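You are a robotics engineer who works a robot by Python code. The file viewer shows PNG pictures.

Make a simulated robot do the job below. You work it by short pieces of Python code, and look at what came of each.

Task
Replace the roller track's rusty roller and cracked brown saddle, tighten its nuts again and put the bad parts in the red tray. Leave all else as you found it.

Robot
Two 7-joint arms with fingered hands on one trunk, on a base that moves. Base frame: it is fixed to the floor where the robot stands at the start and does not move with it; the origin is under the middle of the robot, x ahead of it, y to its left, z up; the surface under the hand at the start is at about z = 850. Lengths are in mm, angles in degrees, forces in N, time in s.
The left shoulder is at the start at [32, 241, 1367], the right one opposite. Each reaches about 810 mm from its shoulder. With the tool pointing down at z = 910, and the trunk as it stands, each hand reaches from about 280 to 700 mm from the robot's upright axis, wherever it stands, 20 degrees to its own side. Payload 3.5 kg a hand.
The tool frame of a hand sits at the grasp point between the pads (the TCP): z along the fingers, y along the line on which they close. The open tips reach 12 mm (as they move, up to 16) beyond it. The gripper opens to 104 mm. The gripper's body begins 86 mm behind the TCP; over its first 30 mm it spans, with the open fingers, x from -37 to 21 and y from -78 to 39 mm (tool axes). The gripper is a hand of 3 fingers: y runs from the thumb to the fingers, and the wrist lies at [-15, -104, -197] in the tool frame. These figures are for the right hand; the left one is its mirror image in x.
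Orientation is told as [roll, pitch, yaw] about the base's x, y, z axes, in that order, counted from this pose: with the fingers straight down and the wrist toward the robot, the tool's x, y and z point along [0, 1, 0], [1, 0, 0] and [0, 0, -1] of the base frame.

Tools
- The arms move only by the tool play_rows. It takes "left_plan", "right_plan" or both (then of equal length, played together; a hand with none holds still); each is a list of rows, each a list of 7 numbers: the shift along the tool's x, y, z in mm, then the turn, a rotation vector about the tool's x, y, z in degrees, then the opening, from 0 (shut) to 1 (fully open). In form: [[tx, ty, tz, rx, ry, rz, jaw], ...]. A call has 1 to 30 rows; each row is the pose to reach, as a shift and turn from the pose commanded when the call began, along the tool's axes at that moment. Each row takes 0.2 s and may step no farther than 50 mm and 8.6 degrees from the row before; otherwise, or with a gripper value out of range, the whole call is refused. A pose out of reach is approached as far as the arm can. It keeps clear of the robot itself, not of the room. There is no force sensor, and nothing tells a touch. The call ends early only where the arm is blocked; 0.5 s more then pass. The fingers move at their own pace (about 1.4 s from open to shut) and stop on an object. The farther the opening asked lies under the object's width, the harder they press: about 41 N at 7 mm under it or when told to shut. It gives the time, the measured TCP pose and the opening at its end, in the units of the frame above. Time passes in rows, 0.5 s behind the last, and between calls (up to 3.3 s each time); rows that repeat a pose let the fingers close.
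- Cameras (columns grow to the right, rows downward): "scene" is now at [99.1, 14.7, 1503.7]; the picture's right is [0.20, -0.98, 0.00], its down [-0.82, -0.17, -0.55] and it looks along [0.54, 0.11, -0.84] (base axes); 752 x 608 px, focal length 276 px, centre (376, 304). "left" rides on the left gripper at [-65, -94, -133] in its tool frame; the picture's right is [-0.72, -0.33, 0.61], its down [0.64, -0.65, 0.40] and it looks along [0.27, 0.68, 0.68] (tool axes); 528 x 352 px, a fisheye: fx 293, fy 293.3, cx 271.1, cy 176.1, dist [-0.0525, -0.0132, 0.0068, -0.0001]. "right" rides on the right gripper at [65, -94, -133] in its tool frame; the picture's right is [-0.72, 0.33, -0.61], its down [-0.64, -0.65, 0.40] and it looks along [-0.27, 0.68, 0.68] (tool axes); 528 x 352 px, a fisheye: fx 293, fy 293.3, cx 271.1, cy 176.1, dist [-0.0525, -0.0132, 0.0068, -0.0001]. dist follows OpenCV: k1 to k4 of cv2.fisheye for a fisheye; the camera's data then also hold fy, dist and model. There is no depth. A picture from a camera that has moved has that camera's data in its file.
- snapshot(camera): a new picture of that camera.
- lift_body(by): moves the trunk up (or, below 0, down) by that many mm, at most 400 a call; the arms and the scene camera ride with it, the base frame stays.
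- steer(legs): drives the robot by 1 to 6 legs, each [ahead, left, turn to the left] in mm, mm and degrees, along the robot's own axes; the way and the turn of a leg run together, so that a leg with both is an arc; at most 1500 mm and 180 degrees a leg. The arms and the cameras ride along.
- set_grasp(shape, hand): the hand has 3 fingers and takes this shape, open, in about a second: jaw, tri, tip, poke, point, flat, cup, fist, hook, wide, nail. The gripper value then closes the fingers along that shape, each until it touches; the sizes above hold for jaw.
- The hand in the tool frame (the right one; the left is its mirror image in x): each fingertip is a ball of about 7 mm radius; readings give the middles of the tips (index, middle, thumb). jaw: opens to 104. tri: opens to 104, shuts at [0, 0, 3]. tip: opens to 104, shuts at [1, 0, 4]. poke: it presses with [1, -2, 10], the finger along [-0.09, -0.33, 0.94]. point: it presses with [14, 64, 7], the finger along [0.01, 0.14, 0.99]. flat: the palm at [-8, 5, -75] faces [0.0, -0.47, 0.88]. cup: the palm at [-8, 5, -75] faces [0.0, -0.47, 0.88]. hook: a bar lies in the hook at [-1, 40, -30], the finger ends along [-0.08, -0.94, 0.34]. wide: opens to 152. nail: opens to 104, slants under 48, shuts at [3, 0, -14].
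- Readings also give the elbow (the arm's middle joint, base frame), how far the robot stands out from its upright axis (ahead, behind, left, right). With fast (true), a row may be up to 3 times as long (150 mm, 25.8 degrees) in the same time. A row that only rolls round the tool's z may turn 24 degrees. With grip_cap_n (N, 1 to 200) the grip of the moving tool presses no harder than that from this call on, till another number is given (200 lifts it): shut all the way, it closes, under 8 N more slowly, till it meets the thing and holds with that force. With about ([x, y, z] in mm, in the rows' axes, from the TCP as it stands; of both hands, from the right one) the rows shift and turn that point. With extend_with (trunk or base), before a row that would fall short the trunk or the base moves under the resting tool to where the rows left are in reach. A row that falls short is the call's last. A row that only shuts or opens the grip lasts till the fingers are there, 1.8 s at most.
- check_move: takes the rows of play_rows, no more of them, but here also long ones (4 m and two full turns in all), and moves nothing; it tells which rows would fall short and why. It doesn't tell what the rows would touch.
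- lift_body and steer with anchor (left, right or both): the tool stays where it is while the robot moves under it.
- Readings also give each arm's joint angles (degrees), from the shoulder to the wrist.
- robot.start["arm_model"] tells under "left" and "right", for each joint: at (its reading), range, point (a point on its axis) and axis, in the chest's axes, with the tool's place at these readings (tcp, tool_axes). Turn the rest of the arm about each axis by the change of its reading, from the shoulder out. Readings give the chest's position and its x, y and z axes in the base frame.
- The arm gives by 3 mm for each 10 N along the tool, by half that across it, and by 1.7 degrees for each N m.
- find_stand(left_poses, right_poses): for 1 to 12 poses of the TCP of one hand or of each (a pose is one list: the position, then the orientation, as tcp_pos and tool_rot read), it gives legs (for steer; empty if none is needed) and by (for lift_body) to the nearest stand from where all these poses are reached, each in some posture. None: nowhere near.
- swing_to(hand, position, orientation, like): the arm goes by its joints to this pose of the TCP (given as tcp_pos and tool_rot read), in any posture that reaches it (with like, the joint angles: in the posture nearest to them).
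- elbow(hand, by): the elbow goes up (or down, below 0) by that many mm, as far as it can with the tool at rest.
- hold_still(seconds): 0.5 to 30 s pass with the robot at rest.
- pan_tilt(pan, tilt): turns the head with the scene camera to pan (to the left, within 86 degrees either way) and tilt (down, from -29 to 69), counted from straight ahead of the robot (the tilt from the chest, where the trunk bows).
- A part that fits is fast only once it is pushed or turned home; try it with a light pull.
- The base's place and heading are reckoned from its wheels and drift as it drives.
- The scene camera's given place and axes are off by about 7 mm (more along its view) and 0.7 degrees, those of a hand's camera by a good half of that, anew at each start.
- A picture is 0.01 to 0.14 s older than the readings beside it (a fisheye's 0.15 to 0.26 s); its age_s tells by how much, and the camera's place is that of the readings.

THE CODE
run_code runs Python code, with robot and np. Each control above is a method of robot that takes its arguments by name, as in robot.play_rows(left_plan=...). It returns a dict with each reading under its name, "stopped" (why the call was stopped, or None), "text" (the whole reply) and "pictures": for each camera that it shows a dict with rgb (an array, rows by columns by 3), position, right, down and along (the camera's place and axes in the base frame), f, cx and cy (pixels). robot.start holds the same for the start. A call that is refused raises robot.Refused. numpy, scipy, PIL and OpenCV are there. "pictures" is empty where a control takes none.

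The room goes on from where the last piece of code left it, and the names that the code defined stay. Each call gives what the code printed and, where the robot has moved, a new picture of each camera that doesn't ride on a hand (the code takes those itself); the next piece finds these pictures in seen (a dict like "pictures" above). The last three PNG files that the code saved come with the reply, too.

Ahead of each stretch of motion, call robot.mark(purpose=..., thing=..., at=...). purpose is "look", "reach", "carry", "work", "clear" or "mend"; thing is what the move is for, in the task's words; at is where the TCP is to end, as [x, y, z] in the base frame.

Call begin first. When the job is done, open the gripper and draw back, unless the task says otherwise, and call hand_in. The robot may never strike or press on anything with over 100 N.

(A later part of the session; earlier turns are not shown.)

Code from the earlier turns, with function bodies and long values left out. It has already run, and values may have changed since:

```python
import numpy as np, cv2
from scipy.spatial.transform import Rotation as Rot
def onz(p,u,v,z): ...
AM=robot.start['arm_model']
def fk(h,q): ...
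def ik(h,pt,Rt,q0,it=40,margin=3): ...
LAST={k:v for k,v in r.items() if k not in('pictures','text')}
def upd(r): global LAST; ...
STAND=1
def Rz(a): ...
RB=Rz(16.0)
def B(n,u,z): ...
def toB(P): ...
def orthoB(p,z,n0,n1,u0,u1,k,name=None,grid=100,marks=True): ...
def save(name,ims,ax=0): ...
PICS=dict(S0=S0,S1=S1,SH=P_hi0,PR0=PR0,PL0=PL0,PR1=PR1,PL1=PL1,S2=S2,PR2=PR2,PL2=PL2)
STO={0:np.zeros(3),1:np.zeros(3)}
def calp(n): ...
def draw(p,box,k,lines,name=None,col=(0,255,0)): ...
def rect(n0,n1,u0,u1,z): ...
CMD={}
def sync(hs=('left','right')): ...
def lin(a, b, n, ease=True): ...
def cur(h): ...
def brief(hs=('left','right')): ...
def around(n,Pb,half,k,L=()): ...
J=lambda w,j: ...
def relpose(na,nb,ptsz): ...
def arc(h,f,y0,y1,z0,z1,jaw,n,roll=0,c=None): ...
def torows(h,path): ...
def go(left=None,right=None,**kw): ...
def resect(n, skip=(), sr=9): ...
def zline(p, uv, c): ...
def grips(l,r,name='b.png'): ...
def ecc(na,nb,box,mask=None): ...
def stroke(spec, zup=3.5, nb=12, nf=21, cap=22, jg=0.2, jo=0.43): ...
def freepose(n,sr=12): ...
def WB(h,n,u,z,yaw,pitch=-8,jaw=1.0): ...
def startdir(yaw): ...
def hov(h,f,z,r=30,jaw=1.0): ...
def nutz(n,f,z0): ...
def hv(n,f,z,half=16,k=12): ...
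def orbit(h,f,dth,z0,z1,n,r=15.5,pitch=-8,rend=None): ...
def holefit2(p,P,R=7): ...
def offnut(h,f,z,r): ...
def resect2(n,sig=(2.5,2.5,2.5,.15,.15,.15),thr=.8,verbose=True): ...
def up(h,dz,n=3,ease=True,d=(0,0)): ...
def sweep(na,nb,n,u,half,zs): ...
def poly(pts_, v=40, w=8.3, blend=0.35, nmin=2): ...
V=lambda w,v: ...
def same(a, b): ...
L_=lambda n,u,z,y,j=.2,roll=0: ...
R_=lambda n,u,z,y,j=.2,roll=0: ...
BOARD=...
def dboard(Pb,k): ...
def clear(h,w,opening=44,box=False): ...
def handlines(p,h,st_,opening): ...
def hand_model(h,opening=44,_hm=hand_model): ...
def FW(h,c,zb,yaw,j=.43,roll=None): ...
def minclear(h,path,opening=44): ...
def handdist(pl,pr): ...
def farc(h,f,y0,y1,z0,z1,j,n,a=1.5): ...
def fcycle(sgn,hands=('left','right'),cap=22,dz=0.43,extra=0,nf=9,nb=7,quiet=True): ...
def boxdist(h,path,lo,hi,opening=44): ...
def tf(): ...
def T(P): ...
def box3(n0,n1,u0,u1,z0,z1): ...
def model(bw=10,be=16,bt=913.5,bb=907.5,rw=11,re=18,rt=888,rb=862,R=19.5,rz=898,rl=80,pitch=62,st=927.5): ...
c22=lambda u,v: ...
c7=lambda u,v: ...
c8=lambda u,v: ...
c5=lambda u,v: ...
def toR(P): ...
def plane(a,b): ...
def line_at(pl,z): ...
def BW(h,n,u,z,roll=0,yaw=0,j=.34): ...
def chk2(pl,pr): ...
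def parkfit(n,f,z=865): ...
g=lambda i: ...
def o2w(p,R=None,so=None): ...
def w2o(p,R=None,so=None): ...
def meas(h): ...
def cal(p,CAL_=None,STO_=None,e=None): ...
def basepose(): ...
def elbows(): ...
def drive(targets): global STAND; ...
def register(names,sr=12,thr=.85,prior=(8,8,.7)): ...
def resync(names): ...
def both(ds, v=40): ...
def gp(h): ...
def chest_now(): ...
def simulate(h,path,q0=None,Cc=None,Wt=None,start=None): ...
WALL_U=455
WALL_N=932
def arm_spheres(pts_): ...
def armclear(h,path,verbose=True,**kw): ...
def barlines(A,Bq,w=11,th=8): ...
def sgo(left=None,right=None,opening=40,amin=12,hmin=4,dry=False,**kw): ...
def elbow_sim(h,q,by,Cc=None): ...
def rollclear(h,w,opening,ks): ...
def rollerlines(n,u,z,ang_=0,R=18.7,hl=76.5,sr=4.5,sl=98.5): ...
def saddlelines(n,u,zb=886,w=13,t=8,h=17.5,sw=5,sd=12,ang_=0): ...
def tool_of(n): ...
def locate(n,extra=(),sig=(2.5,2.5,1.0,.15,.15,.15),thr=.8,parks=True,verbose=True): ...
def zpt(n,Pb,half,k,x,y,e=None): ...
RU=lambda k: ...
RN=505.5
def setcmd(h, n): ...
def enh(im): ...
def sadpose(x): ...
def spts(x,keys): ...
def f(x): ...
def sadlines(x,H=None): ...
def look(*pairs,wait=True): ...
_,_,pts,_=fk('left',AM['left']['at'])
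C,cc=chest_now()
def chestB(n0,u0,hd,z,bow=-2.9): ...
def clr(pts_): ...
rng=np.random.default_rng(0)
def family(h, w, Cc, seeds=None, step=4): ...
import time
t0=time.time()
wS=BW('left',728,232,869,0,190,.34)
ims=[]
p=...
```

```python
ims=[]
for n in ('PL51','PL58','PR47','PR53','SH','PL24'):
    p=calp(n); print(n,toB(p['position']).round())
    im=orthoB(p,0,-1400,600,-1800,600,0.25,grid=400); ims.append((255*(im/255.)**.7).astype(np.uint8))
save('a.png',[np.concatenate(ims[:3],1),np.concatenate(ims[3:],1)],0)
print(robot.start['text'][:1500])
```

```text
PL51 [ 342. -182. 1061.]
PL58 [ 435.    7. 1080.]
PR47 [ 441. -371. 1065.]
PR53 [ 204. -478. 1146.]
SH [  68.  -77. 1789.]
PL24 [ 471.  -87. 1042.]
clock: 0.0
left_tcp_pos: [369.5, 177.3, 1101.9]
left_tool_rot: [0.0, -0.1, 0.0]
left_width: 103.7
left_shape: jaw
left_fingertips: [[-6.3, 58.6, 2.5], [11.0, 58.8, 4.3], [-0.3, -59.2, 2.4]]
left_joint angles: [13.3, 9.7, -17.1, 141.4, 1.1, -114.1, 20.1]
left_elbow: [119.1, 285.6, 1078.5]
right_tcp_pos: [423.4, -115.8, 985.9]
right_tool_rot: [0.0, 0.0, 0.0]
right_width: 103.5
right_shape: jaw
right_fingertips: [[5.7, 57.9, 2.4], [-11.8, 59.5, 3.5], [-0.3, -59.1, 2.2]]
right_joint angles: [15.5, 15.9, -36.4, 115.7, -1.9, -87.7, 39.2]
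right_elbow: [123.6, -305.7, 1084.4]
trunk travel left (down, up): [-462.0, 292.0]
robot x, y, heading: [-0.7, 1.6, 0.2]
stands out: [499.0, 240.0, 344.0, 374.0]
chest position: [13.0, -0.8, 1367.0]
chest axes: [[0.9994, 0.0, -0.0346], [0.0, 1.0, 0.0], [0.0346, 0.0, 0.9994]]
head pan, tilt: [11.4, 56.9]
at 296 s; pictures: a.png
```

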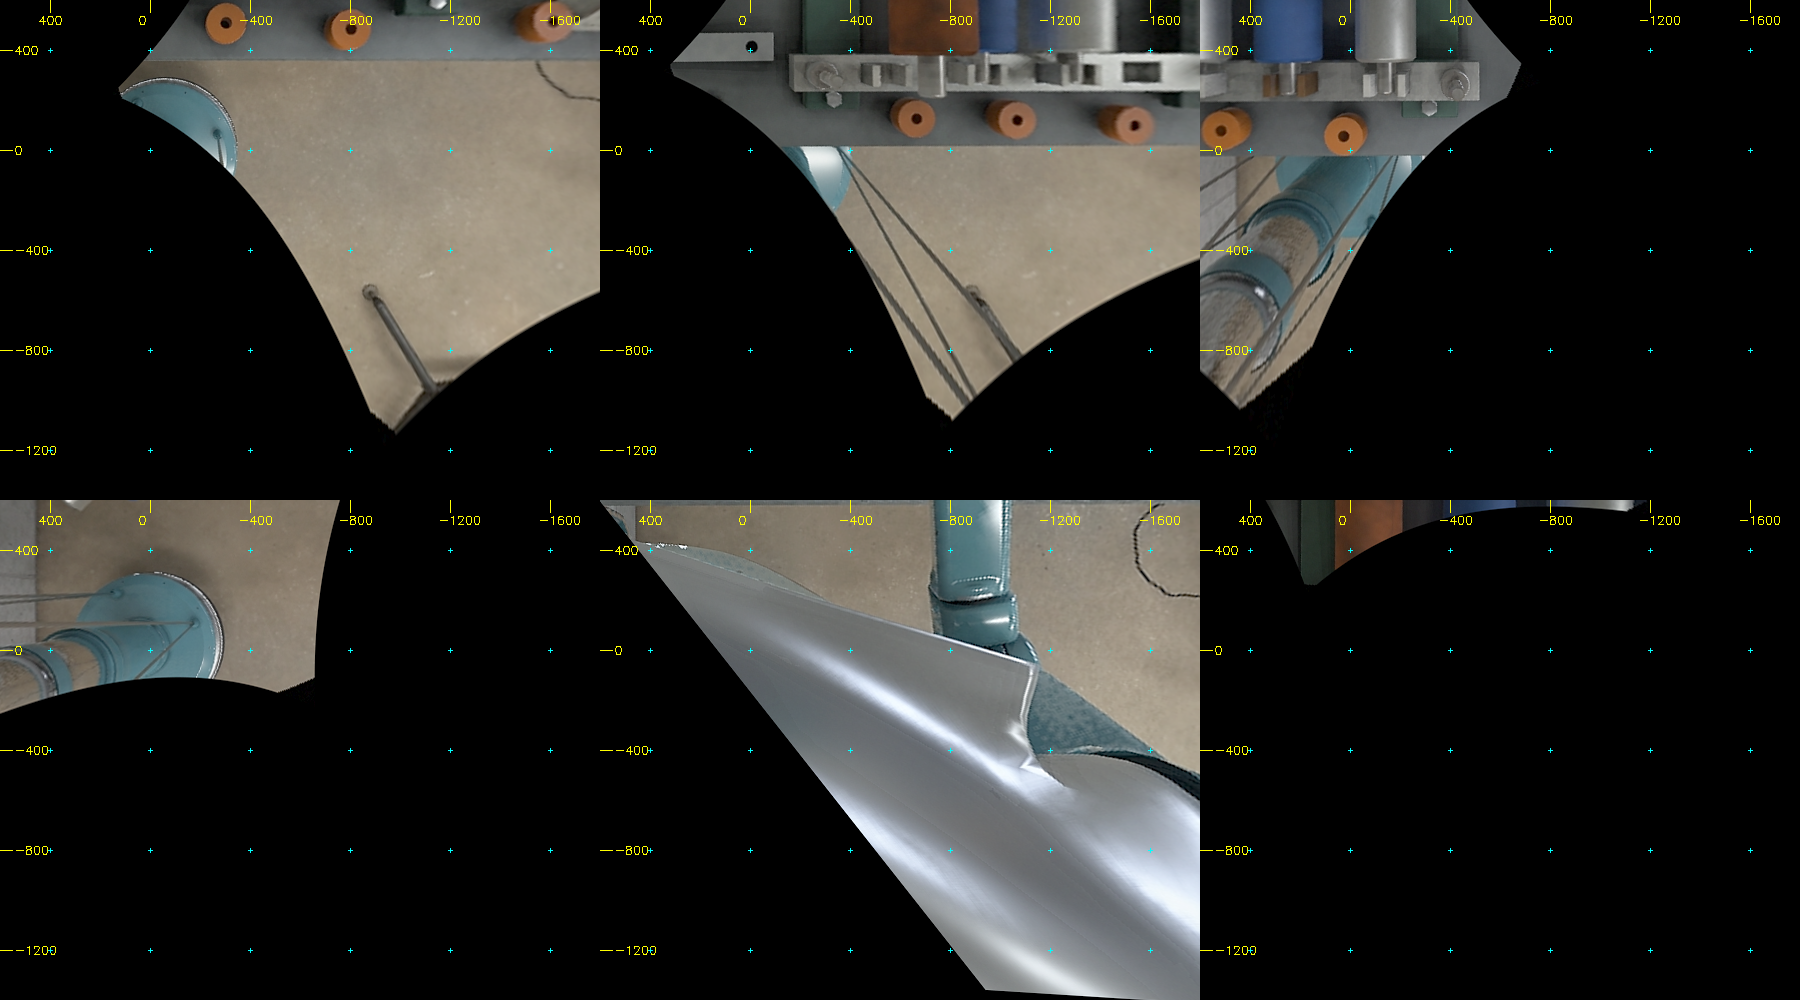

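```python
def chestB(n0,u0,hd,z,bow=None):
    bow=np.interp(z,[1327,1367,1450],[2.9,2.0,0]) if bow is None else bow
    C=Rz(hd+16)@Rot.from_euler('y',bow,degrees=True).as_matrix(); return C,B(n0,u0,z)+Rz(hd+16)@[375*np.sin(np.radians(bow)),0,0]
def simdrive(h,w,q,a,b,N=20):
    out=[]
    for t in np.linspace(0,1,N+1)[1:]:
        s=np.array(a)*(1-t)+np.array(b)*t; o=simulate(h,[w],q0=q,Cc=chestB(*s)); q=o[-1][0]; out+=o
    return out
def rep(h,o,nm=''):
    rg=np.array(AM[h]['range']); cl=[clr(x[1]) for x in o]; i=int(np.argmin(cl)); mg=min(np.minimum(x[0]-rg[:,0],rg[:,1]-x[0]).min() for x in o)
    print('  ',nm,'clear %.0f@%d/%d'%(cl[i],i,len(o)),'err %.1f'%max(x[2] for x in o),'margin %.0f'%mg,'elbow',o[-1][1][3].round(),'q',o[-1][0].round())
wA=BW('left',RN,-110,975,0,-90,.26)
o0=simulate('left',lin(cur('left'),wA,3)); rep('left',o0,'raise')
P1=(760,-30)
def chain(st):
    print(st); o=simdrive('left',wA,o0[-1][0],(63,-85,0,1327),st); rep('left',o,'drive'); Cc=chestB(*st)
    p1=poly([wA,BW('left',560,-165,1010,0,-90),BW('left',700,-165,1010,0,-90),BW('left',P1[0],P1[1],985,0,-90),BW('left',*P1,871,0,-90)],v=45)
    o=simulate('left',p1,q0=o[-1][0],Cc=Cc); rep('left',o,'park'); print('      hand',minclear('left',p1,37))
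    p2=poly([p1[-1],BW('left',*P1,950,0,-90),BW('left',745,150,960,0,-150),BW('left',728,232,930,0,-170),BW('left',728,232,869,0,-170)],v=45)
    o=simulate('left',p2,q0=o[-1][0],Cc=Cc); rep('left',o,'spare'); print('      hand',minclear('left',p2,37))
    return o
for st in ((150,130,-90,1327),(150,130,-75,1327),(150,170,-75,1327),(150,170,-60,1360),(150,170,-90,1370)): o=chain(st)
```

```text
raise clear 78@0/3 err 0.0 margin 43 elbow [ 370.  230. 1207.] q [ 68.  20. -83.  84.  87. -54. -34.]
(150, 130, -90, 1327)
   drive clear 64@9/20 err 12.5 margin 0 elbow [ 690.  133. 1351.] q [  53.  104. -105.  144.   -1.  -38.   88.]
   park clear 69@3/13 err 6.1 margin 0 elbow [ 693.  109. 1338.] q [  31.   99. -110.   87.   69.   31.   21.]
      hand (7, (16.3, [-65.0, -97.0, -137.0]))
   spare clear 52@9/15 err 0.2 margin 6 elbow [ 687.  101. 1266.] q [  15.   83. -141.   60.   41.   74.  -27.]
      hand (2, (46.7, [-65.0, -97.0, -137.0]))
(150, 130, -75, 1327)
   drive clear 48@12/20 err 0.2 margin 4 elbow [ 690.  189. 1281.] q [ 41.  83. -76. 140.  21. -50.  65.]
   park clear 67@3/13 err 9.5 margin 0 elbow [ 687.  220. 1303.] q [  97.   91. -147.   88.  164.  -10.  -87.]
      hand (7, (16.3, [-65.0, -97.0, -137.0]))
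   spare clear 24@14/15 err 0.2 margin 0 elbow [ 613.  330. 1216.] q [ 129.  124. -147.   67.  104.  -90. -147.]
      hand (2, (46.7, [-65.0, -97.0, -137.0]))
(150, 170, -75, 1327)
   drive clear 40@12/20 err 0.1 margin 10 elbow [ 688.  201. 1260.] q [ 45.  77. -75. 134.  28. -52.  60.]
   park clear 65@3/13 err 0.0 margin 3 elbow [ 690.  237. 1284.] q [ 45.  85. -93.  83. 161. -12. -83.]
      hand (7, (16.3, [-65.0, -97.0, -137.0]))
   spare clear 52@9/15 err 0.2 margin 4 elbow [ 684.  273. 1304.] q [  62.   92. -131.   69.  160.  -63. -164.]
      hand (2, (46.7, [-65.0, -97.0, -137.0]))
(150, 170, -60, 1360)
   drive clear 38@16/20 err 0.2 margin 27 elbow [ 647.  238. 1227.] q [ 50.  53. -77. 117.  34. -53.  43.]
   park clear 30@12/13 err 0.0 margin 30 elbow [ 646.  273. 1223.] q [ 41.  58. -68.  63. 110. -29. -51.]
      hand (7, (16.3, [-65.0, -97.0, -137.0]))
   spare clear 25@11/15 err 0.2 margin 26 elbow [ 647.  341. 1252.] q [  29.   70.  -67.   54.  125.  -77. -146.]
      hand (2, (46.7, [-65.0, -97.0, -137.0]))
(150, 170, -90, 1370)
   drive clear 68@10/20 err 0.0 margin 8 elbow [ 693.  123. 1353.] q [ 27.  91. -78. 136.  -1. -44.  91.]
   park clear 69@3/13 err 0.2 margin 10 elbow [ 691.  129. 1334.] q [ 20.  89. -96.  78.  68.  27.  24.]
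      hand (7, (16.3, [-65.0, -97.0, -137.0]))
   spare clear 52@9/15 err 0.2 margin 31 elbow [ 682.  149. 1288.] q [   2.   79. -116.   54.   31.   69.  -16.]
      hand (2, (46.7, [-65.0, -97.0, -137.0]))
at 296 s; pictures: none, as the robot has not moved
```

```python
def chain(st,verbose=True,eb=0):
    dz=st[3]-1327; c=cur('left'); wA=(c[0]+[0,0,dz],c[1],c[2]); Cc=chestB(*st)
    o1=simdrive('left',wA,LAST['left_joint angles'],(63,-85,0,st[3]),st); q=o1[-1][0]
    if eb: q,_=elbow_sim('left',q,eb,Cc)
    p1=poly([wA,BW('left',540,-160,1000,0,-90),BW('left',735,-160,1000,0,-90),BW('left',P1[0],P1[1],975,0,-90),BW('left',*P1,871,0,-90)],v=45)
    o2=simulate('left',p1,q0=q,Cc=Cc)
    p2=poly([p1[-1],BW('left',*P1,950,0,-90),BW('left',745,150,960,0,-150),BW('left',728,232,930,0,-170),BW('left',728,232,869,0,-170)],v=45)
    o3=simulate('left',p2,q0=o2[-1][0],Cc=Cc)
    print(st,eb,minclear('left',p1,37)[1][0]); rep('left',o1,'drive'); rep('left',o2,'park '); rep('left',o3,'spare')
for st in ((150,165,-60,1327),(150,165,-66,1327),(150,165,-66,1370),(150,150,-66,1370),(150,165,-72,1370),(160,165,-66,1390)): chain(st)
```

```text
(150, 165, -60, 1327) 0 24.4
   drive clear 8@17/20 err 0.0 margin 21 elbow [ 651.  258. 1195.] q [ 45.  58. -74. 123.  31. -53.  44.]
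   park  clear 17@0/14 err 0.2 margin 23 elbow [ 656.  287. 1211.] q [ 42.  64. -67.  73. 104. -29. -43.]
   spare clear 18@11/15 err 0.2 margin 29 elbow [ 653.  353. 1250.] q [  29.   78.  -67.   64.  127.  -76. -143.]
(150, 165, -66, 1327) 0 24.4
   drive clear 18@15/20 err 0.0 margin 17 elbow [ 666.  244. 1213.] q [ 41.  66. -73. 127.  26. -51.  51.]
   park  clear 30@0/14 err 0.0 margin 18 elbow [ 672.  276. 1238.] q [ 37.  73. -70.  78. 114. -22. -46.]
   spare clear 46@11/15 err 0.2 margin 21 elbow [ 669.  324. 1280.] q [  28.   85.  -80.   67.  141.  -69. -151.]
(150, 165, -66, 1370) 0 24.3
   drive clear 61@15/20 err 0.2 margin 18 elbow [ 664.  246. 1256.] q [ 41.  65. -73. 126.  27. -51.  50.]
   park  clear 43@12/13 err 0.0 margin 21 elbow [ 658.  262. 1246.] q [ 32.  65. -66.  67. 120. -23. -57.]
   spare clear 52@9/15 err 0.2 margin 19 elbow [ 659.  314. 1276.] q [  18.   76.  -69.   55.  137.  -71. -153.]
(150, 150, -66, 1370) 0 24.3
   drive clear 65@15/20 err 0.2 margin 15 elbow [ 665.  243. 1262.] q [ 39.  67. -73. 129.  26. -50.  52.]
   park  clear 46@12/13 err 0.0 margin 18 elbow [ 660.  256. 1252.] q [ 31.  67. -67.  69. 124. -21. -61.]
   spare clear 52@9/15 err 0.2 margin 16 elbow [ 660.  303. 1280.] q [  18.   77.  -72.   55.  140.  -71. -156.]
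(150, 165, -72, 1370) 0 24.3
   drive clear 70@13/20 err 0.0 margin 13 elbow [ 678.  227. 1280.] q [ 36.  73. -72. 131.  22. -49.  59.]
   park  clear 56@3/13 err 0.0 margin 16 elbow [ 673.  244. 1272.] q [ 25.  73. -68.  72. 141. -16. -71.]
   spare clear 52@9/15 err 0.2 margin 4 elbow [ 675.  277. 1298.] q [  18.   81.  -85.   57.  156.  -65. -163.]
(160, 165, -66, 1390) 0 24.3
   drive clear 78@15/20 err 0.1 margin 17 elbow [ 671.  243. 1271.] q [ 41.  63. -73. 127.  26. -53.  51.]
   park  clear 46@12/13 err 0.2 margin 21 elbow [ 661.  258. 1252.] q [ 30.  62. -65.  64. 121. -21. -59.]
   spare clear 52@9/15 err 0.2 margin 19 elbow [ 663.  313. 1279.] q [  15.   72.  -66.   53.  135.  -71. -153.]
at 296 s; pictures: none, as the robot has not moved
```

```python
STL=(150,160,-66,1370)
def drive(targets,anchor=None):
    global STAND
    x0,y0,h0=LAST['robot x, y, heading']; so=STO[STAND]; C0={h:w2o(*CMD[h]) for h in CMD}; legs=[]; x,y,hd=x0,y0,h0
    for n,u,th in targets:
        X=w2o(B(n,u,0)); H=th+16-so[2]; t=np.radians(H-hd); a=np.radians(hd)+t/2
        d=np.array([[np.cos(a),np.sin(a)],[-np.sin(a),np.cos(a)]])@np.array([X[0]-x,X[1]-y])/np.sinc(t/2/np.pi); legs.append([float(d[0]),float(d[1]),float(H-hd)]); x,y,hd=X[0],X[1],H
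    r=upd(robot.steer(legs=legs,**({'anchor':anchor} if anchor else {}))); STAND=max(STO)+1; STO[STAND]=so.copy(); sync()
    print('legs',np.round(legs,1).tolist(),'stopped',r['stopped'],'base',basepose(),'t',r['clock'],elbows()); brief(); return r
def arcpath(a,b,N=20):
    # base poses along one steer leg from a=(n,u,hd) to b
    a=np.array(a,float); b=np.array(b,float); t=np.radians(b[2]-a[2]); out=[]
    for s in np.linspace(0,1,N+1)[1:]:
        k=s*np.sinc(t*s/2/np.pi)/np.sinc(t/2/np.pi); an=t*(s-1)/2; Q=np.array([[np.cos(an),-np.sin(an)],[np.sin(an),np.cos(an)]])
        out.append(np.r_[a[:2]+k*Q@(b[:2]-a[:2]),a[2]+s*(b[2]-a[2])])
    return out
def simdrive(h,w,q,a,b,z,N=12):
    out=[]
    for s in arcpath(a,b,N):
        o=simulate(h,[w],q0=q,Cc=chestB(*s,z)); q=o[-1][0]; out+=o
    return out
robot.mark(purpose='carry',thing='rusty roller',at=B(*P1,874).tolist())
r=upd(robot.lift_body(by=43)); sync(); brief(); print(LAST['chest position'],elbows())
mid=(106,25,-36)
o=simdrive('left',cur('left'),LAST['left_joint angles'],basepose(),mid,1370); o+=simdrive('left',cur('left'),o[-1][0],mid,STL[:3],1370)
for x in o[1::2]: print(x[1][3].round(),round(clr(x[1])),x[0].round())
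```

```text
left B [501.5 -86.9 987.9] rot [ -0.2  -0.1 -90.1] err [0. 0. 0.] [0. 0. 0.] w 29.5 tips [[-6.0, 22.3, 3.9], [11.7, 22.3, 2.7], [1.4, -22.6, 3.1]]
  right B [ 318.9 -448.8 1057. ] rot [ 0.2  0.2 45.1] err [0. 0. 0.] [0. 0. 0.] w 30.0 tips [[7.3, 22.1, 4.3], [-11.0, 23.6, 4.4], [0.7, -23.0, 3.3]]
[93.4, -60.3, 1371.9] {'left': [325.0, 223.0, 1182.0], 'right': [49.0, -622.0, 1425.0]}
[ 349.  241. 1179.] 94 [ 48.  23. -60.  87.  71. -64. -37.]
[ 374.  258. 1177.] 94 [ 45.  28. -59.  93.  68. -63. -30.]
[ 401.  272. 1176.] 94 [ 42.  33. -57.  99.  64. -61. -23.]
[ 430.  284. 1177.] 94 [ 39.  38. -56. 105.  61. -59. -16.]
[ 461.  292. 1179.] 94 [ 35.  43. -54. 111.  56. -58.  -9.]
[ 493.  297. 1183.] 88 [ 30.  47. -52. 116.  52. -57.  -1.]
[ 515.  298. 1185.] 70 [ 28.  49. -50. 118.  48. -57.   5.]
[ 537.  297. 1188.] 53 [ 26.  51. -48. 120.  45. -56.  10.]
[ 560.  295. 1190.] 37 [ 23.  53. -46. 121.  41. -57.  16.]
[ 583.  290. 1193.] 24 [ 20.  54. -44. 123.  38. -57.  21.]
[ 606.  283. 1196.] 16 [ 17.  56. -42. 125.  34. -58.  27.]
[ 629.  274. 1199.] 15 [ 14.  57. -40. 127.  30. -59.  33.]
at 297 s; pictures: scene
```

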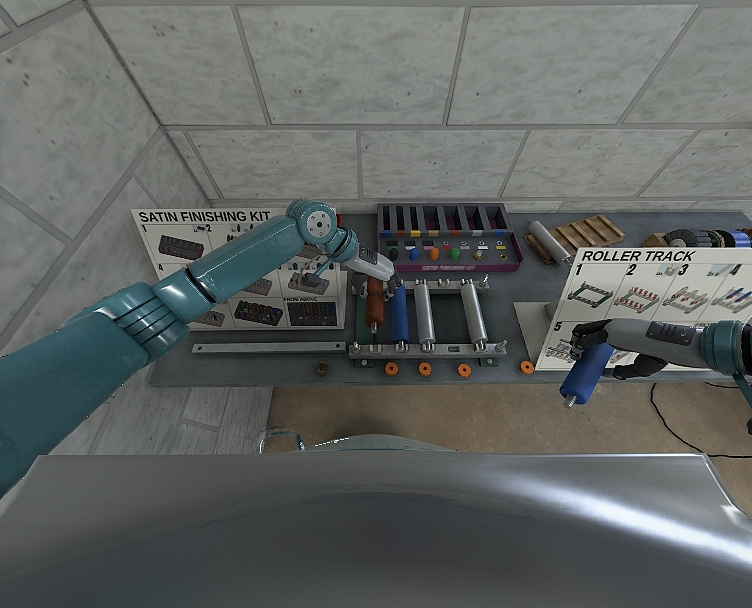

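```python
drive([mid],anchor='left')
print(LAST['left_joint angles'],LAST['chest position'],LAST['stands out'])
for eb in (0,40,70):
    q=LAST['left_joint angles']
    if eb: q,e=elbow_sim('left',q,eb)
    o=simdrive('left',cur('left'),q,basepose(),STL[:3],LAST['chest position'][2]); rep('left',o,str(eb))
```

```text
legs [[6.4, 119.5, -35.7]] stopped None base (np.float64(102.0), np.float64(29.1), np.float64(-35.44)) t 302.7 {'left': [485.0, 305.0, 1184.0], 'right': [-211.0, -409.0, 1424.0]}
  left B [503.8 -81.4 986.9] rot [ -0.2   0.1 -89.5] err [0. 0. 0.] [0. 0. 0.] w 29.5 tips [[-6.7, 21.8, 4.3], [11.7, 22.3, 2.7], [0.3, -23.7, 2.9]]
  right B [ 105.9 -420.2 1057.9] rot [ 0.2  0.1 10.2] err [0. 0. 0.] [0. 0. 0.] w 30.2 tips [[7.3, 22.1, 4.3], [-12.2, 24.4, 4.1], [0.7, -23.0, 3.3]]
[30.2, 46.6, -51.2, 115.0, 51.8, -57.2, -1.9] [103.3, 51.3, 1371.2] [441.0, 240.0, 519.0, 599.0]
   0 clear 17@10/12 err 0.2 margin 17 elbow [ 628.  280. 1201.] q [ 12.  58. -39. 127.  30. -58.  33.]
   40 clear 52@8/12 err 0.2 margin 17 elbow [ 655.  261. 1241.] q [ 28.  64. -60. 127.  28. -53.  45.]
   70 clear 69@11/12 err 0.2 margin 17 elbow [ 666.  248. 1263.] q [ 41.  67. -75. 127.  26. -50.  52.]
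at 303 s; pictures: scene
```

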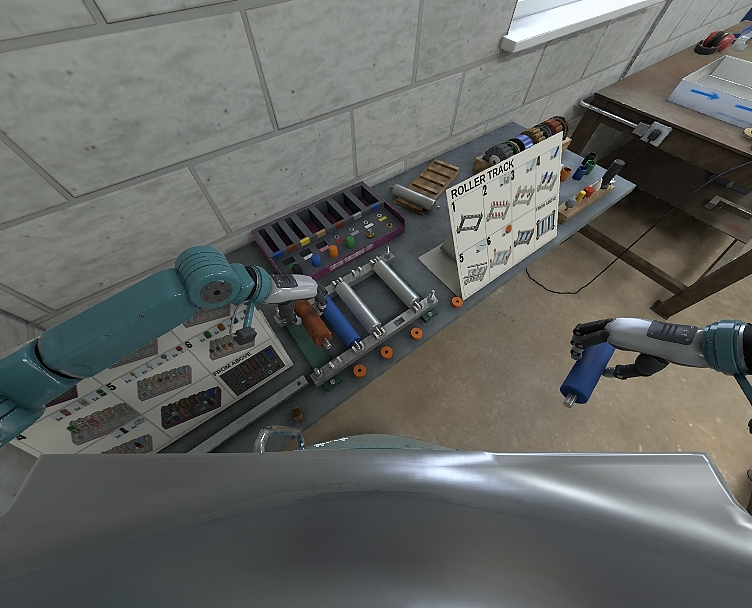

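```python
upd(robot.elbow(hand='left',by=60)); print(elbows())
o=simdrive('left',cur('left'),LAST['left_joint angles'],basepose(),STL[:3],LAST['chest position'][2]); rep('left',o)
assert min(clr(x[1]) for x in o)>40
drive([STL[:3]],anchor='left')
print(LAST['left_joint angles'],LAST['chest position'],LAST['stands out'])
look(('left','PL59'),('right','PR59'),('scene','S59'))
register(['PL59','S59']); locate('PL59')
save('c.png',[draw(calp(n),(0,0,528,352),2,[]) for n in('PL59','PR59')],0)
```

```text
{'left': [525.0, 298.0, 1237.0], 'right': [-213.0, -406.0, 1426.0]}
    clear 62@7/12 err 0.2 margin 17 elbow [ 660.  255. 1251.] q [ 34.  66. -66. 127.  27. -52.  48.]
legs [[-71.8, 121.5, -30.6]] stopped None base (np.float64(151.8), np.float64(160.6), np.float64(-65.34)) t 308.7 {'left': [662.0, 266.0, 1249.0], 'right': [-337.0, -60.0, 1426.0]}
  left B [506.8 -75.7 987.2] rot [ -0.3  -0.2 -89.2] err [0. 0. 0.] [0. 0. 0.] w 25.3 tips [[-6.3, 19.9, 3.8], [11.0, 19.9, 4.2], [0.2, -20.7, 3.2]]
  right B [ -68.8 -227.5 1057.6] rot [  0.1   0.1 -19.9] err [0. 0. 0.] [0. 0. 0.] w 30.2 tips [[7.3, 22.1, 4.3], [-12.2, 24.4, 4.1], [0.7, -23.0, 3.3]]
[32.7, 65.5, -65.3, 127.8, 26.6, -51.6, 47.9] [110.7, 187.8, 1372.4] [423.0, 240.0, 574.0, 599.0]
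stand 4 [ 0.1  -0.7  -0.04] -> [ 0.1  -0.7  -0.04] sd [8.  8.  0.7] {} med res 0.0 base (np.float64(151.8), np.float64(160.6), np.float64(-65.34))
PL59 no landmarks
at 309 s; pictures: scene, c.png
```

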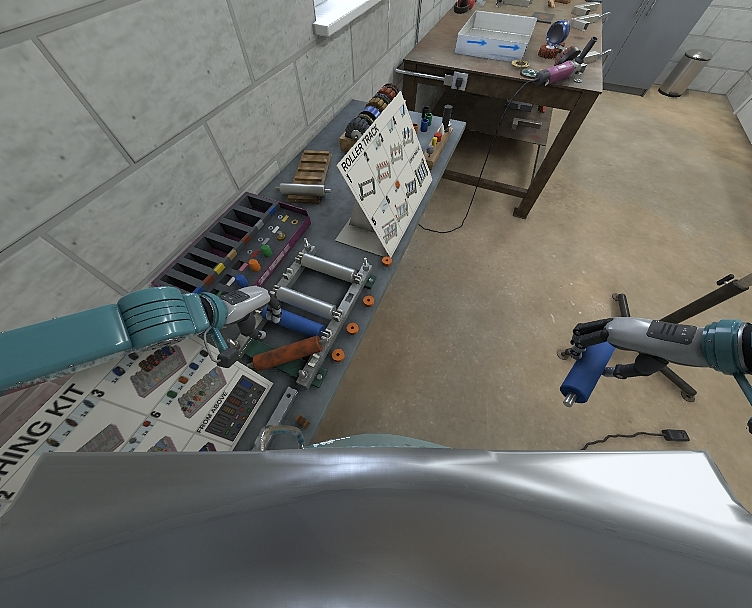

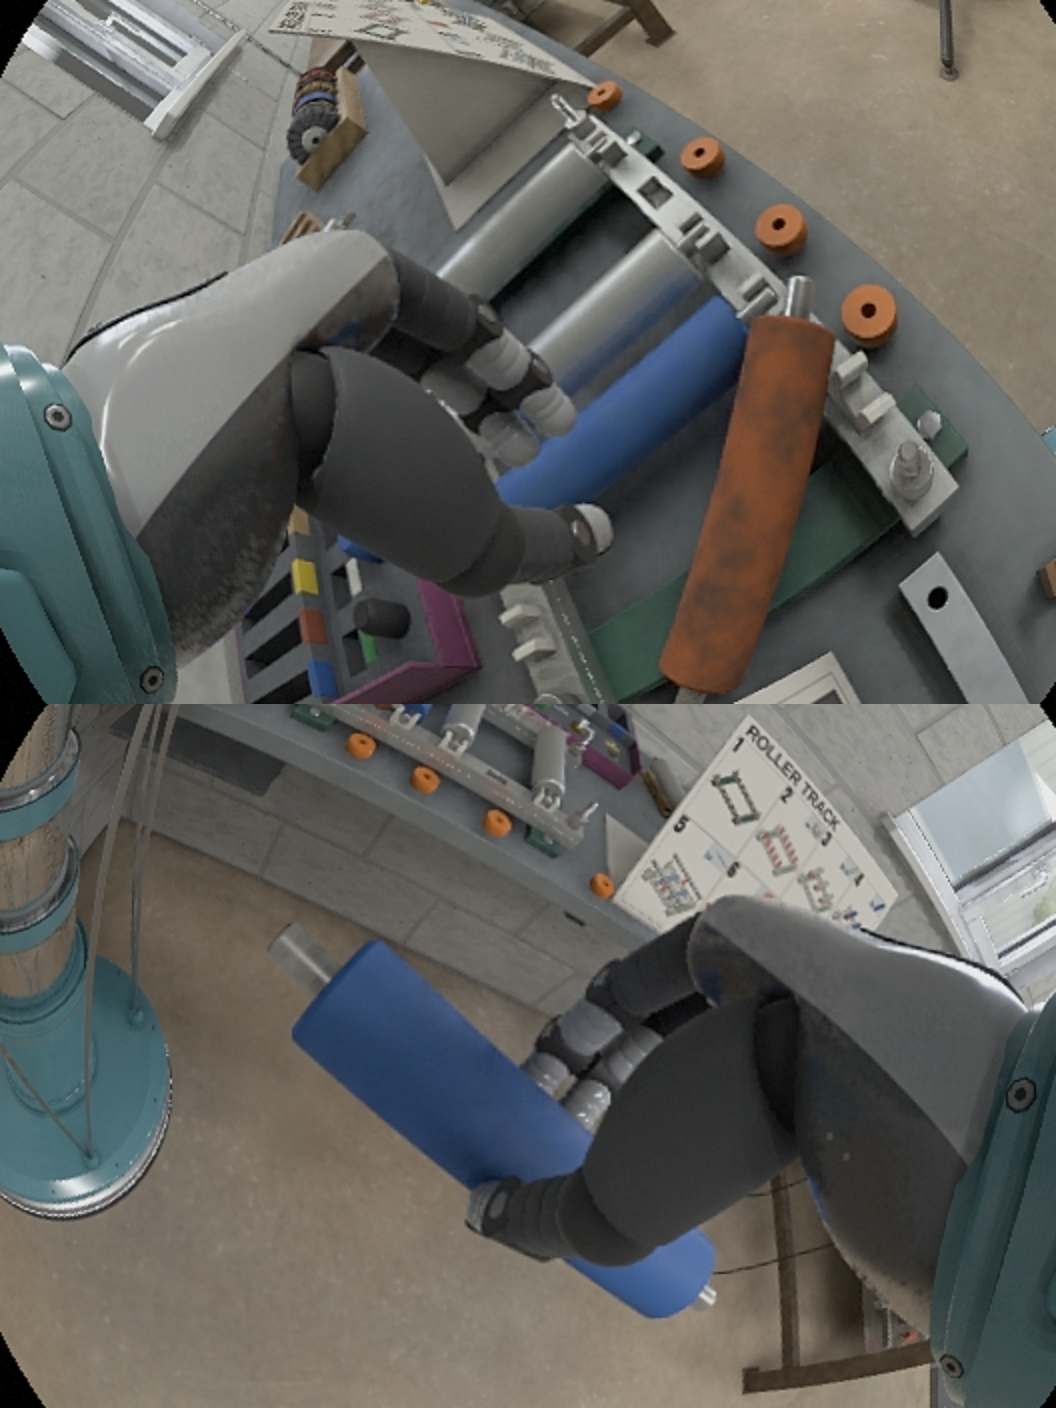

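```python
save('a.png',[draw(PICS['PL59'],(230,30,528,352),5,[])],0)
ims=[draw(PICS[n],(120,100,400,320),3,[]) for n in ('PR48','PR49','PR53','PR59')]
save('b.png',[np.concatenate(ims[:2],1),np.concatenate(ims[2:],1)],0)
save('c.png',[draw(PICS['S59'],(220,230,400,420),8,[])],0)
```

```text
at 309 s; pictures: a.png, b.png, c.png
```

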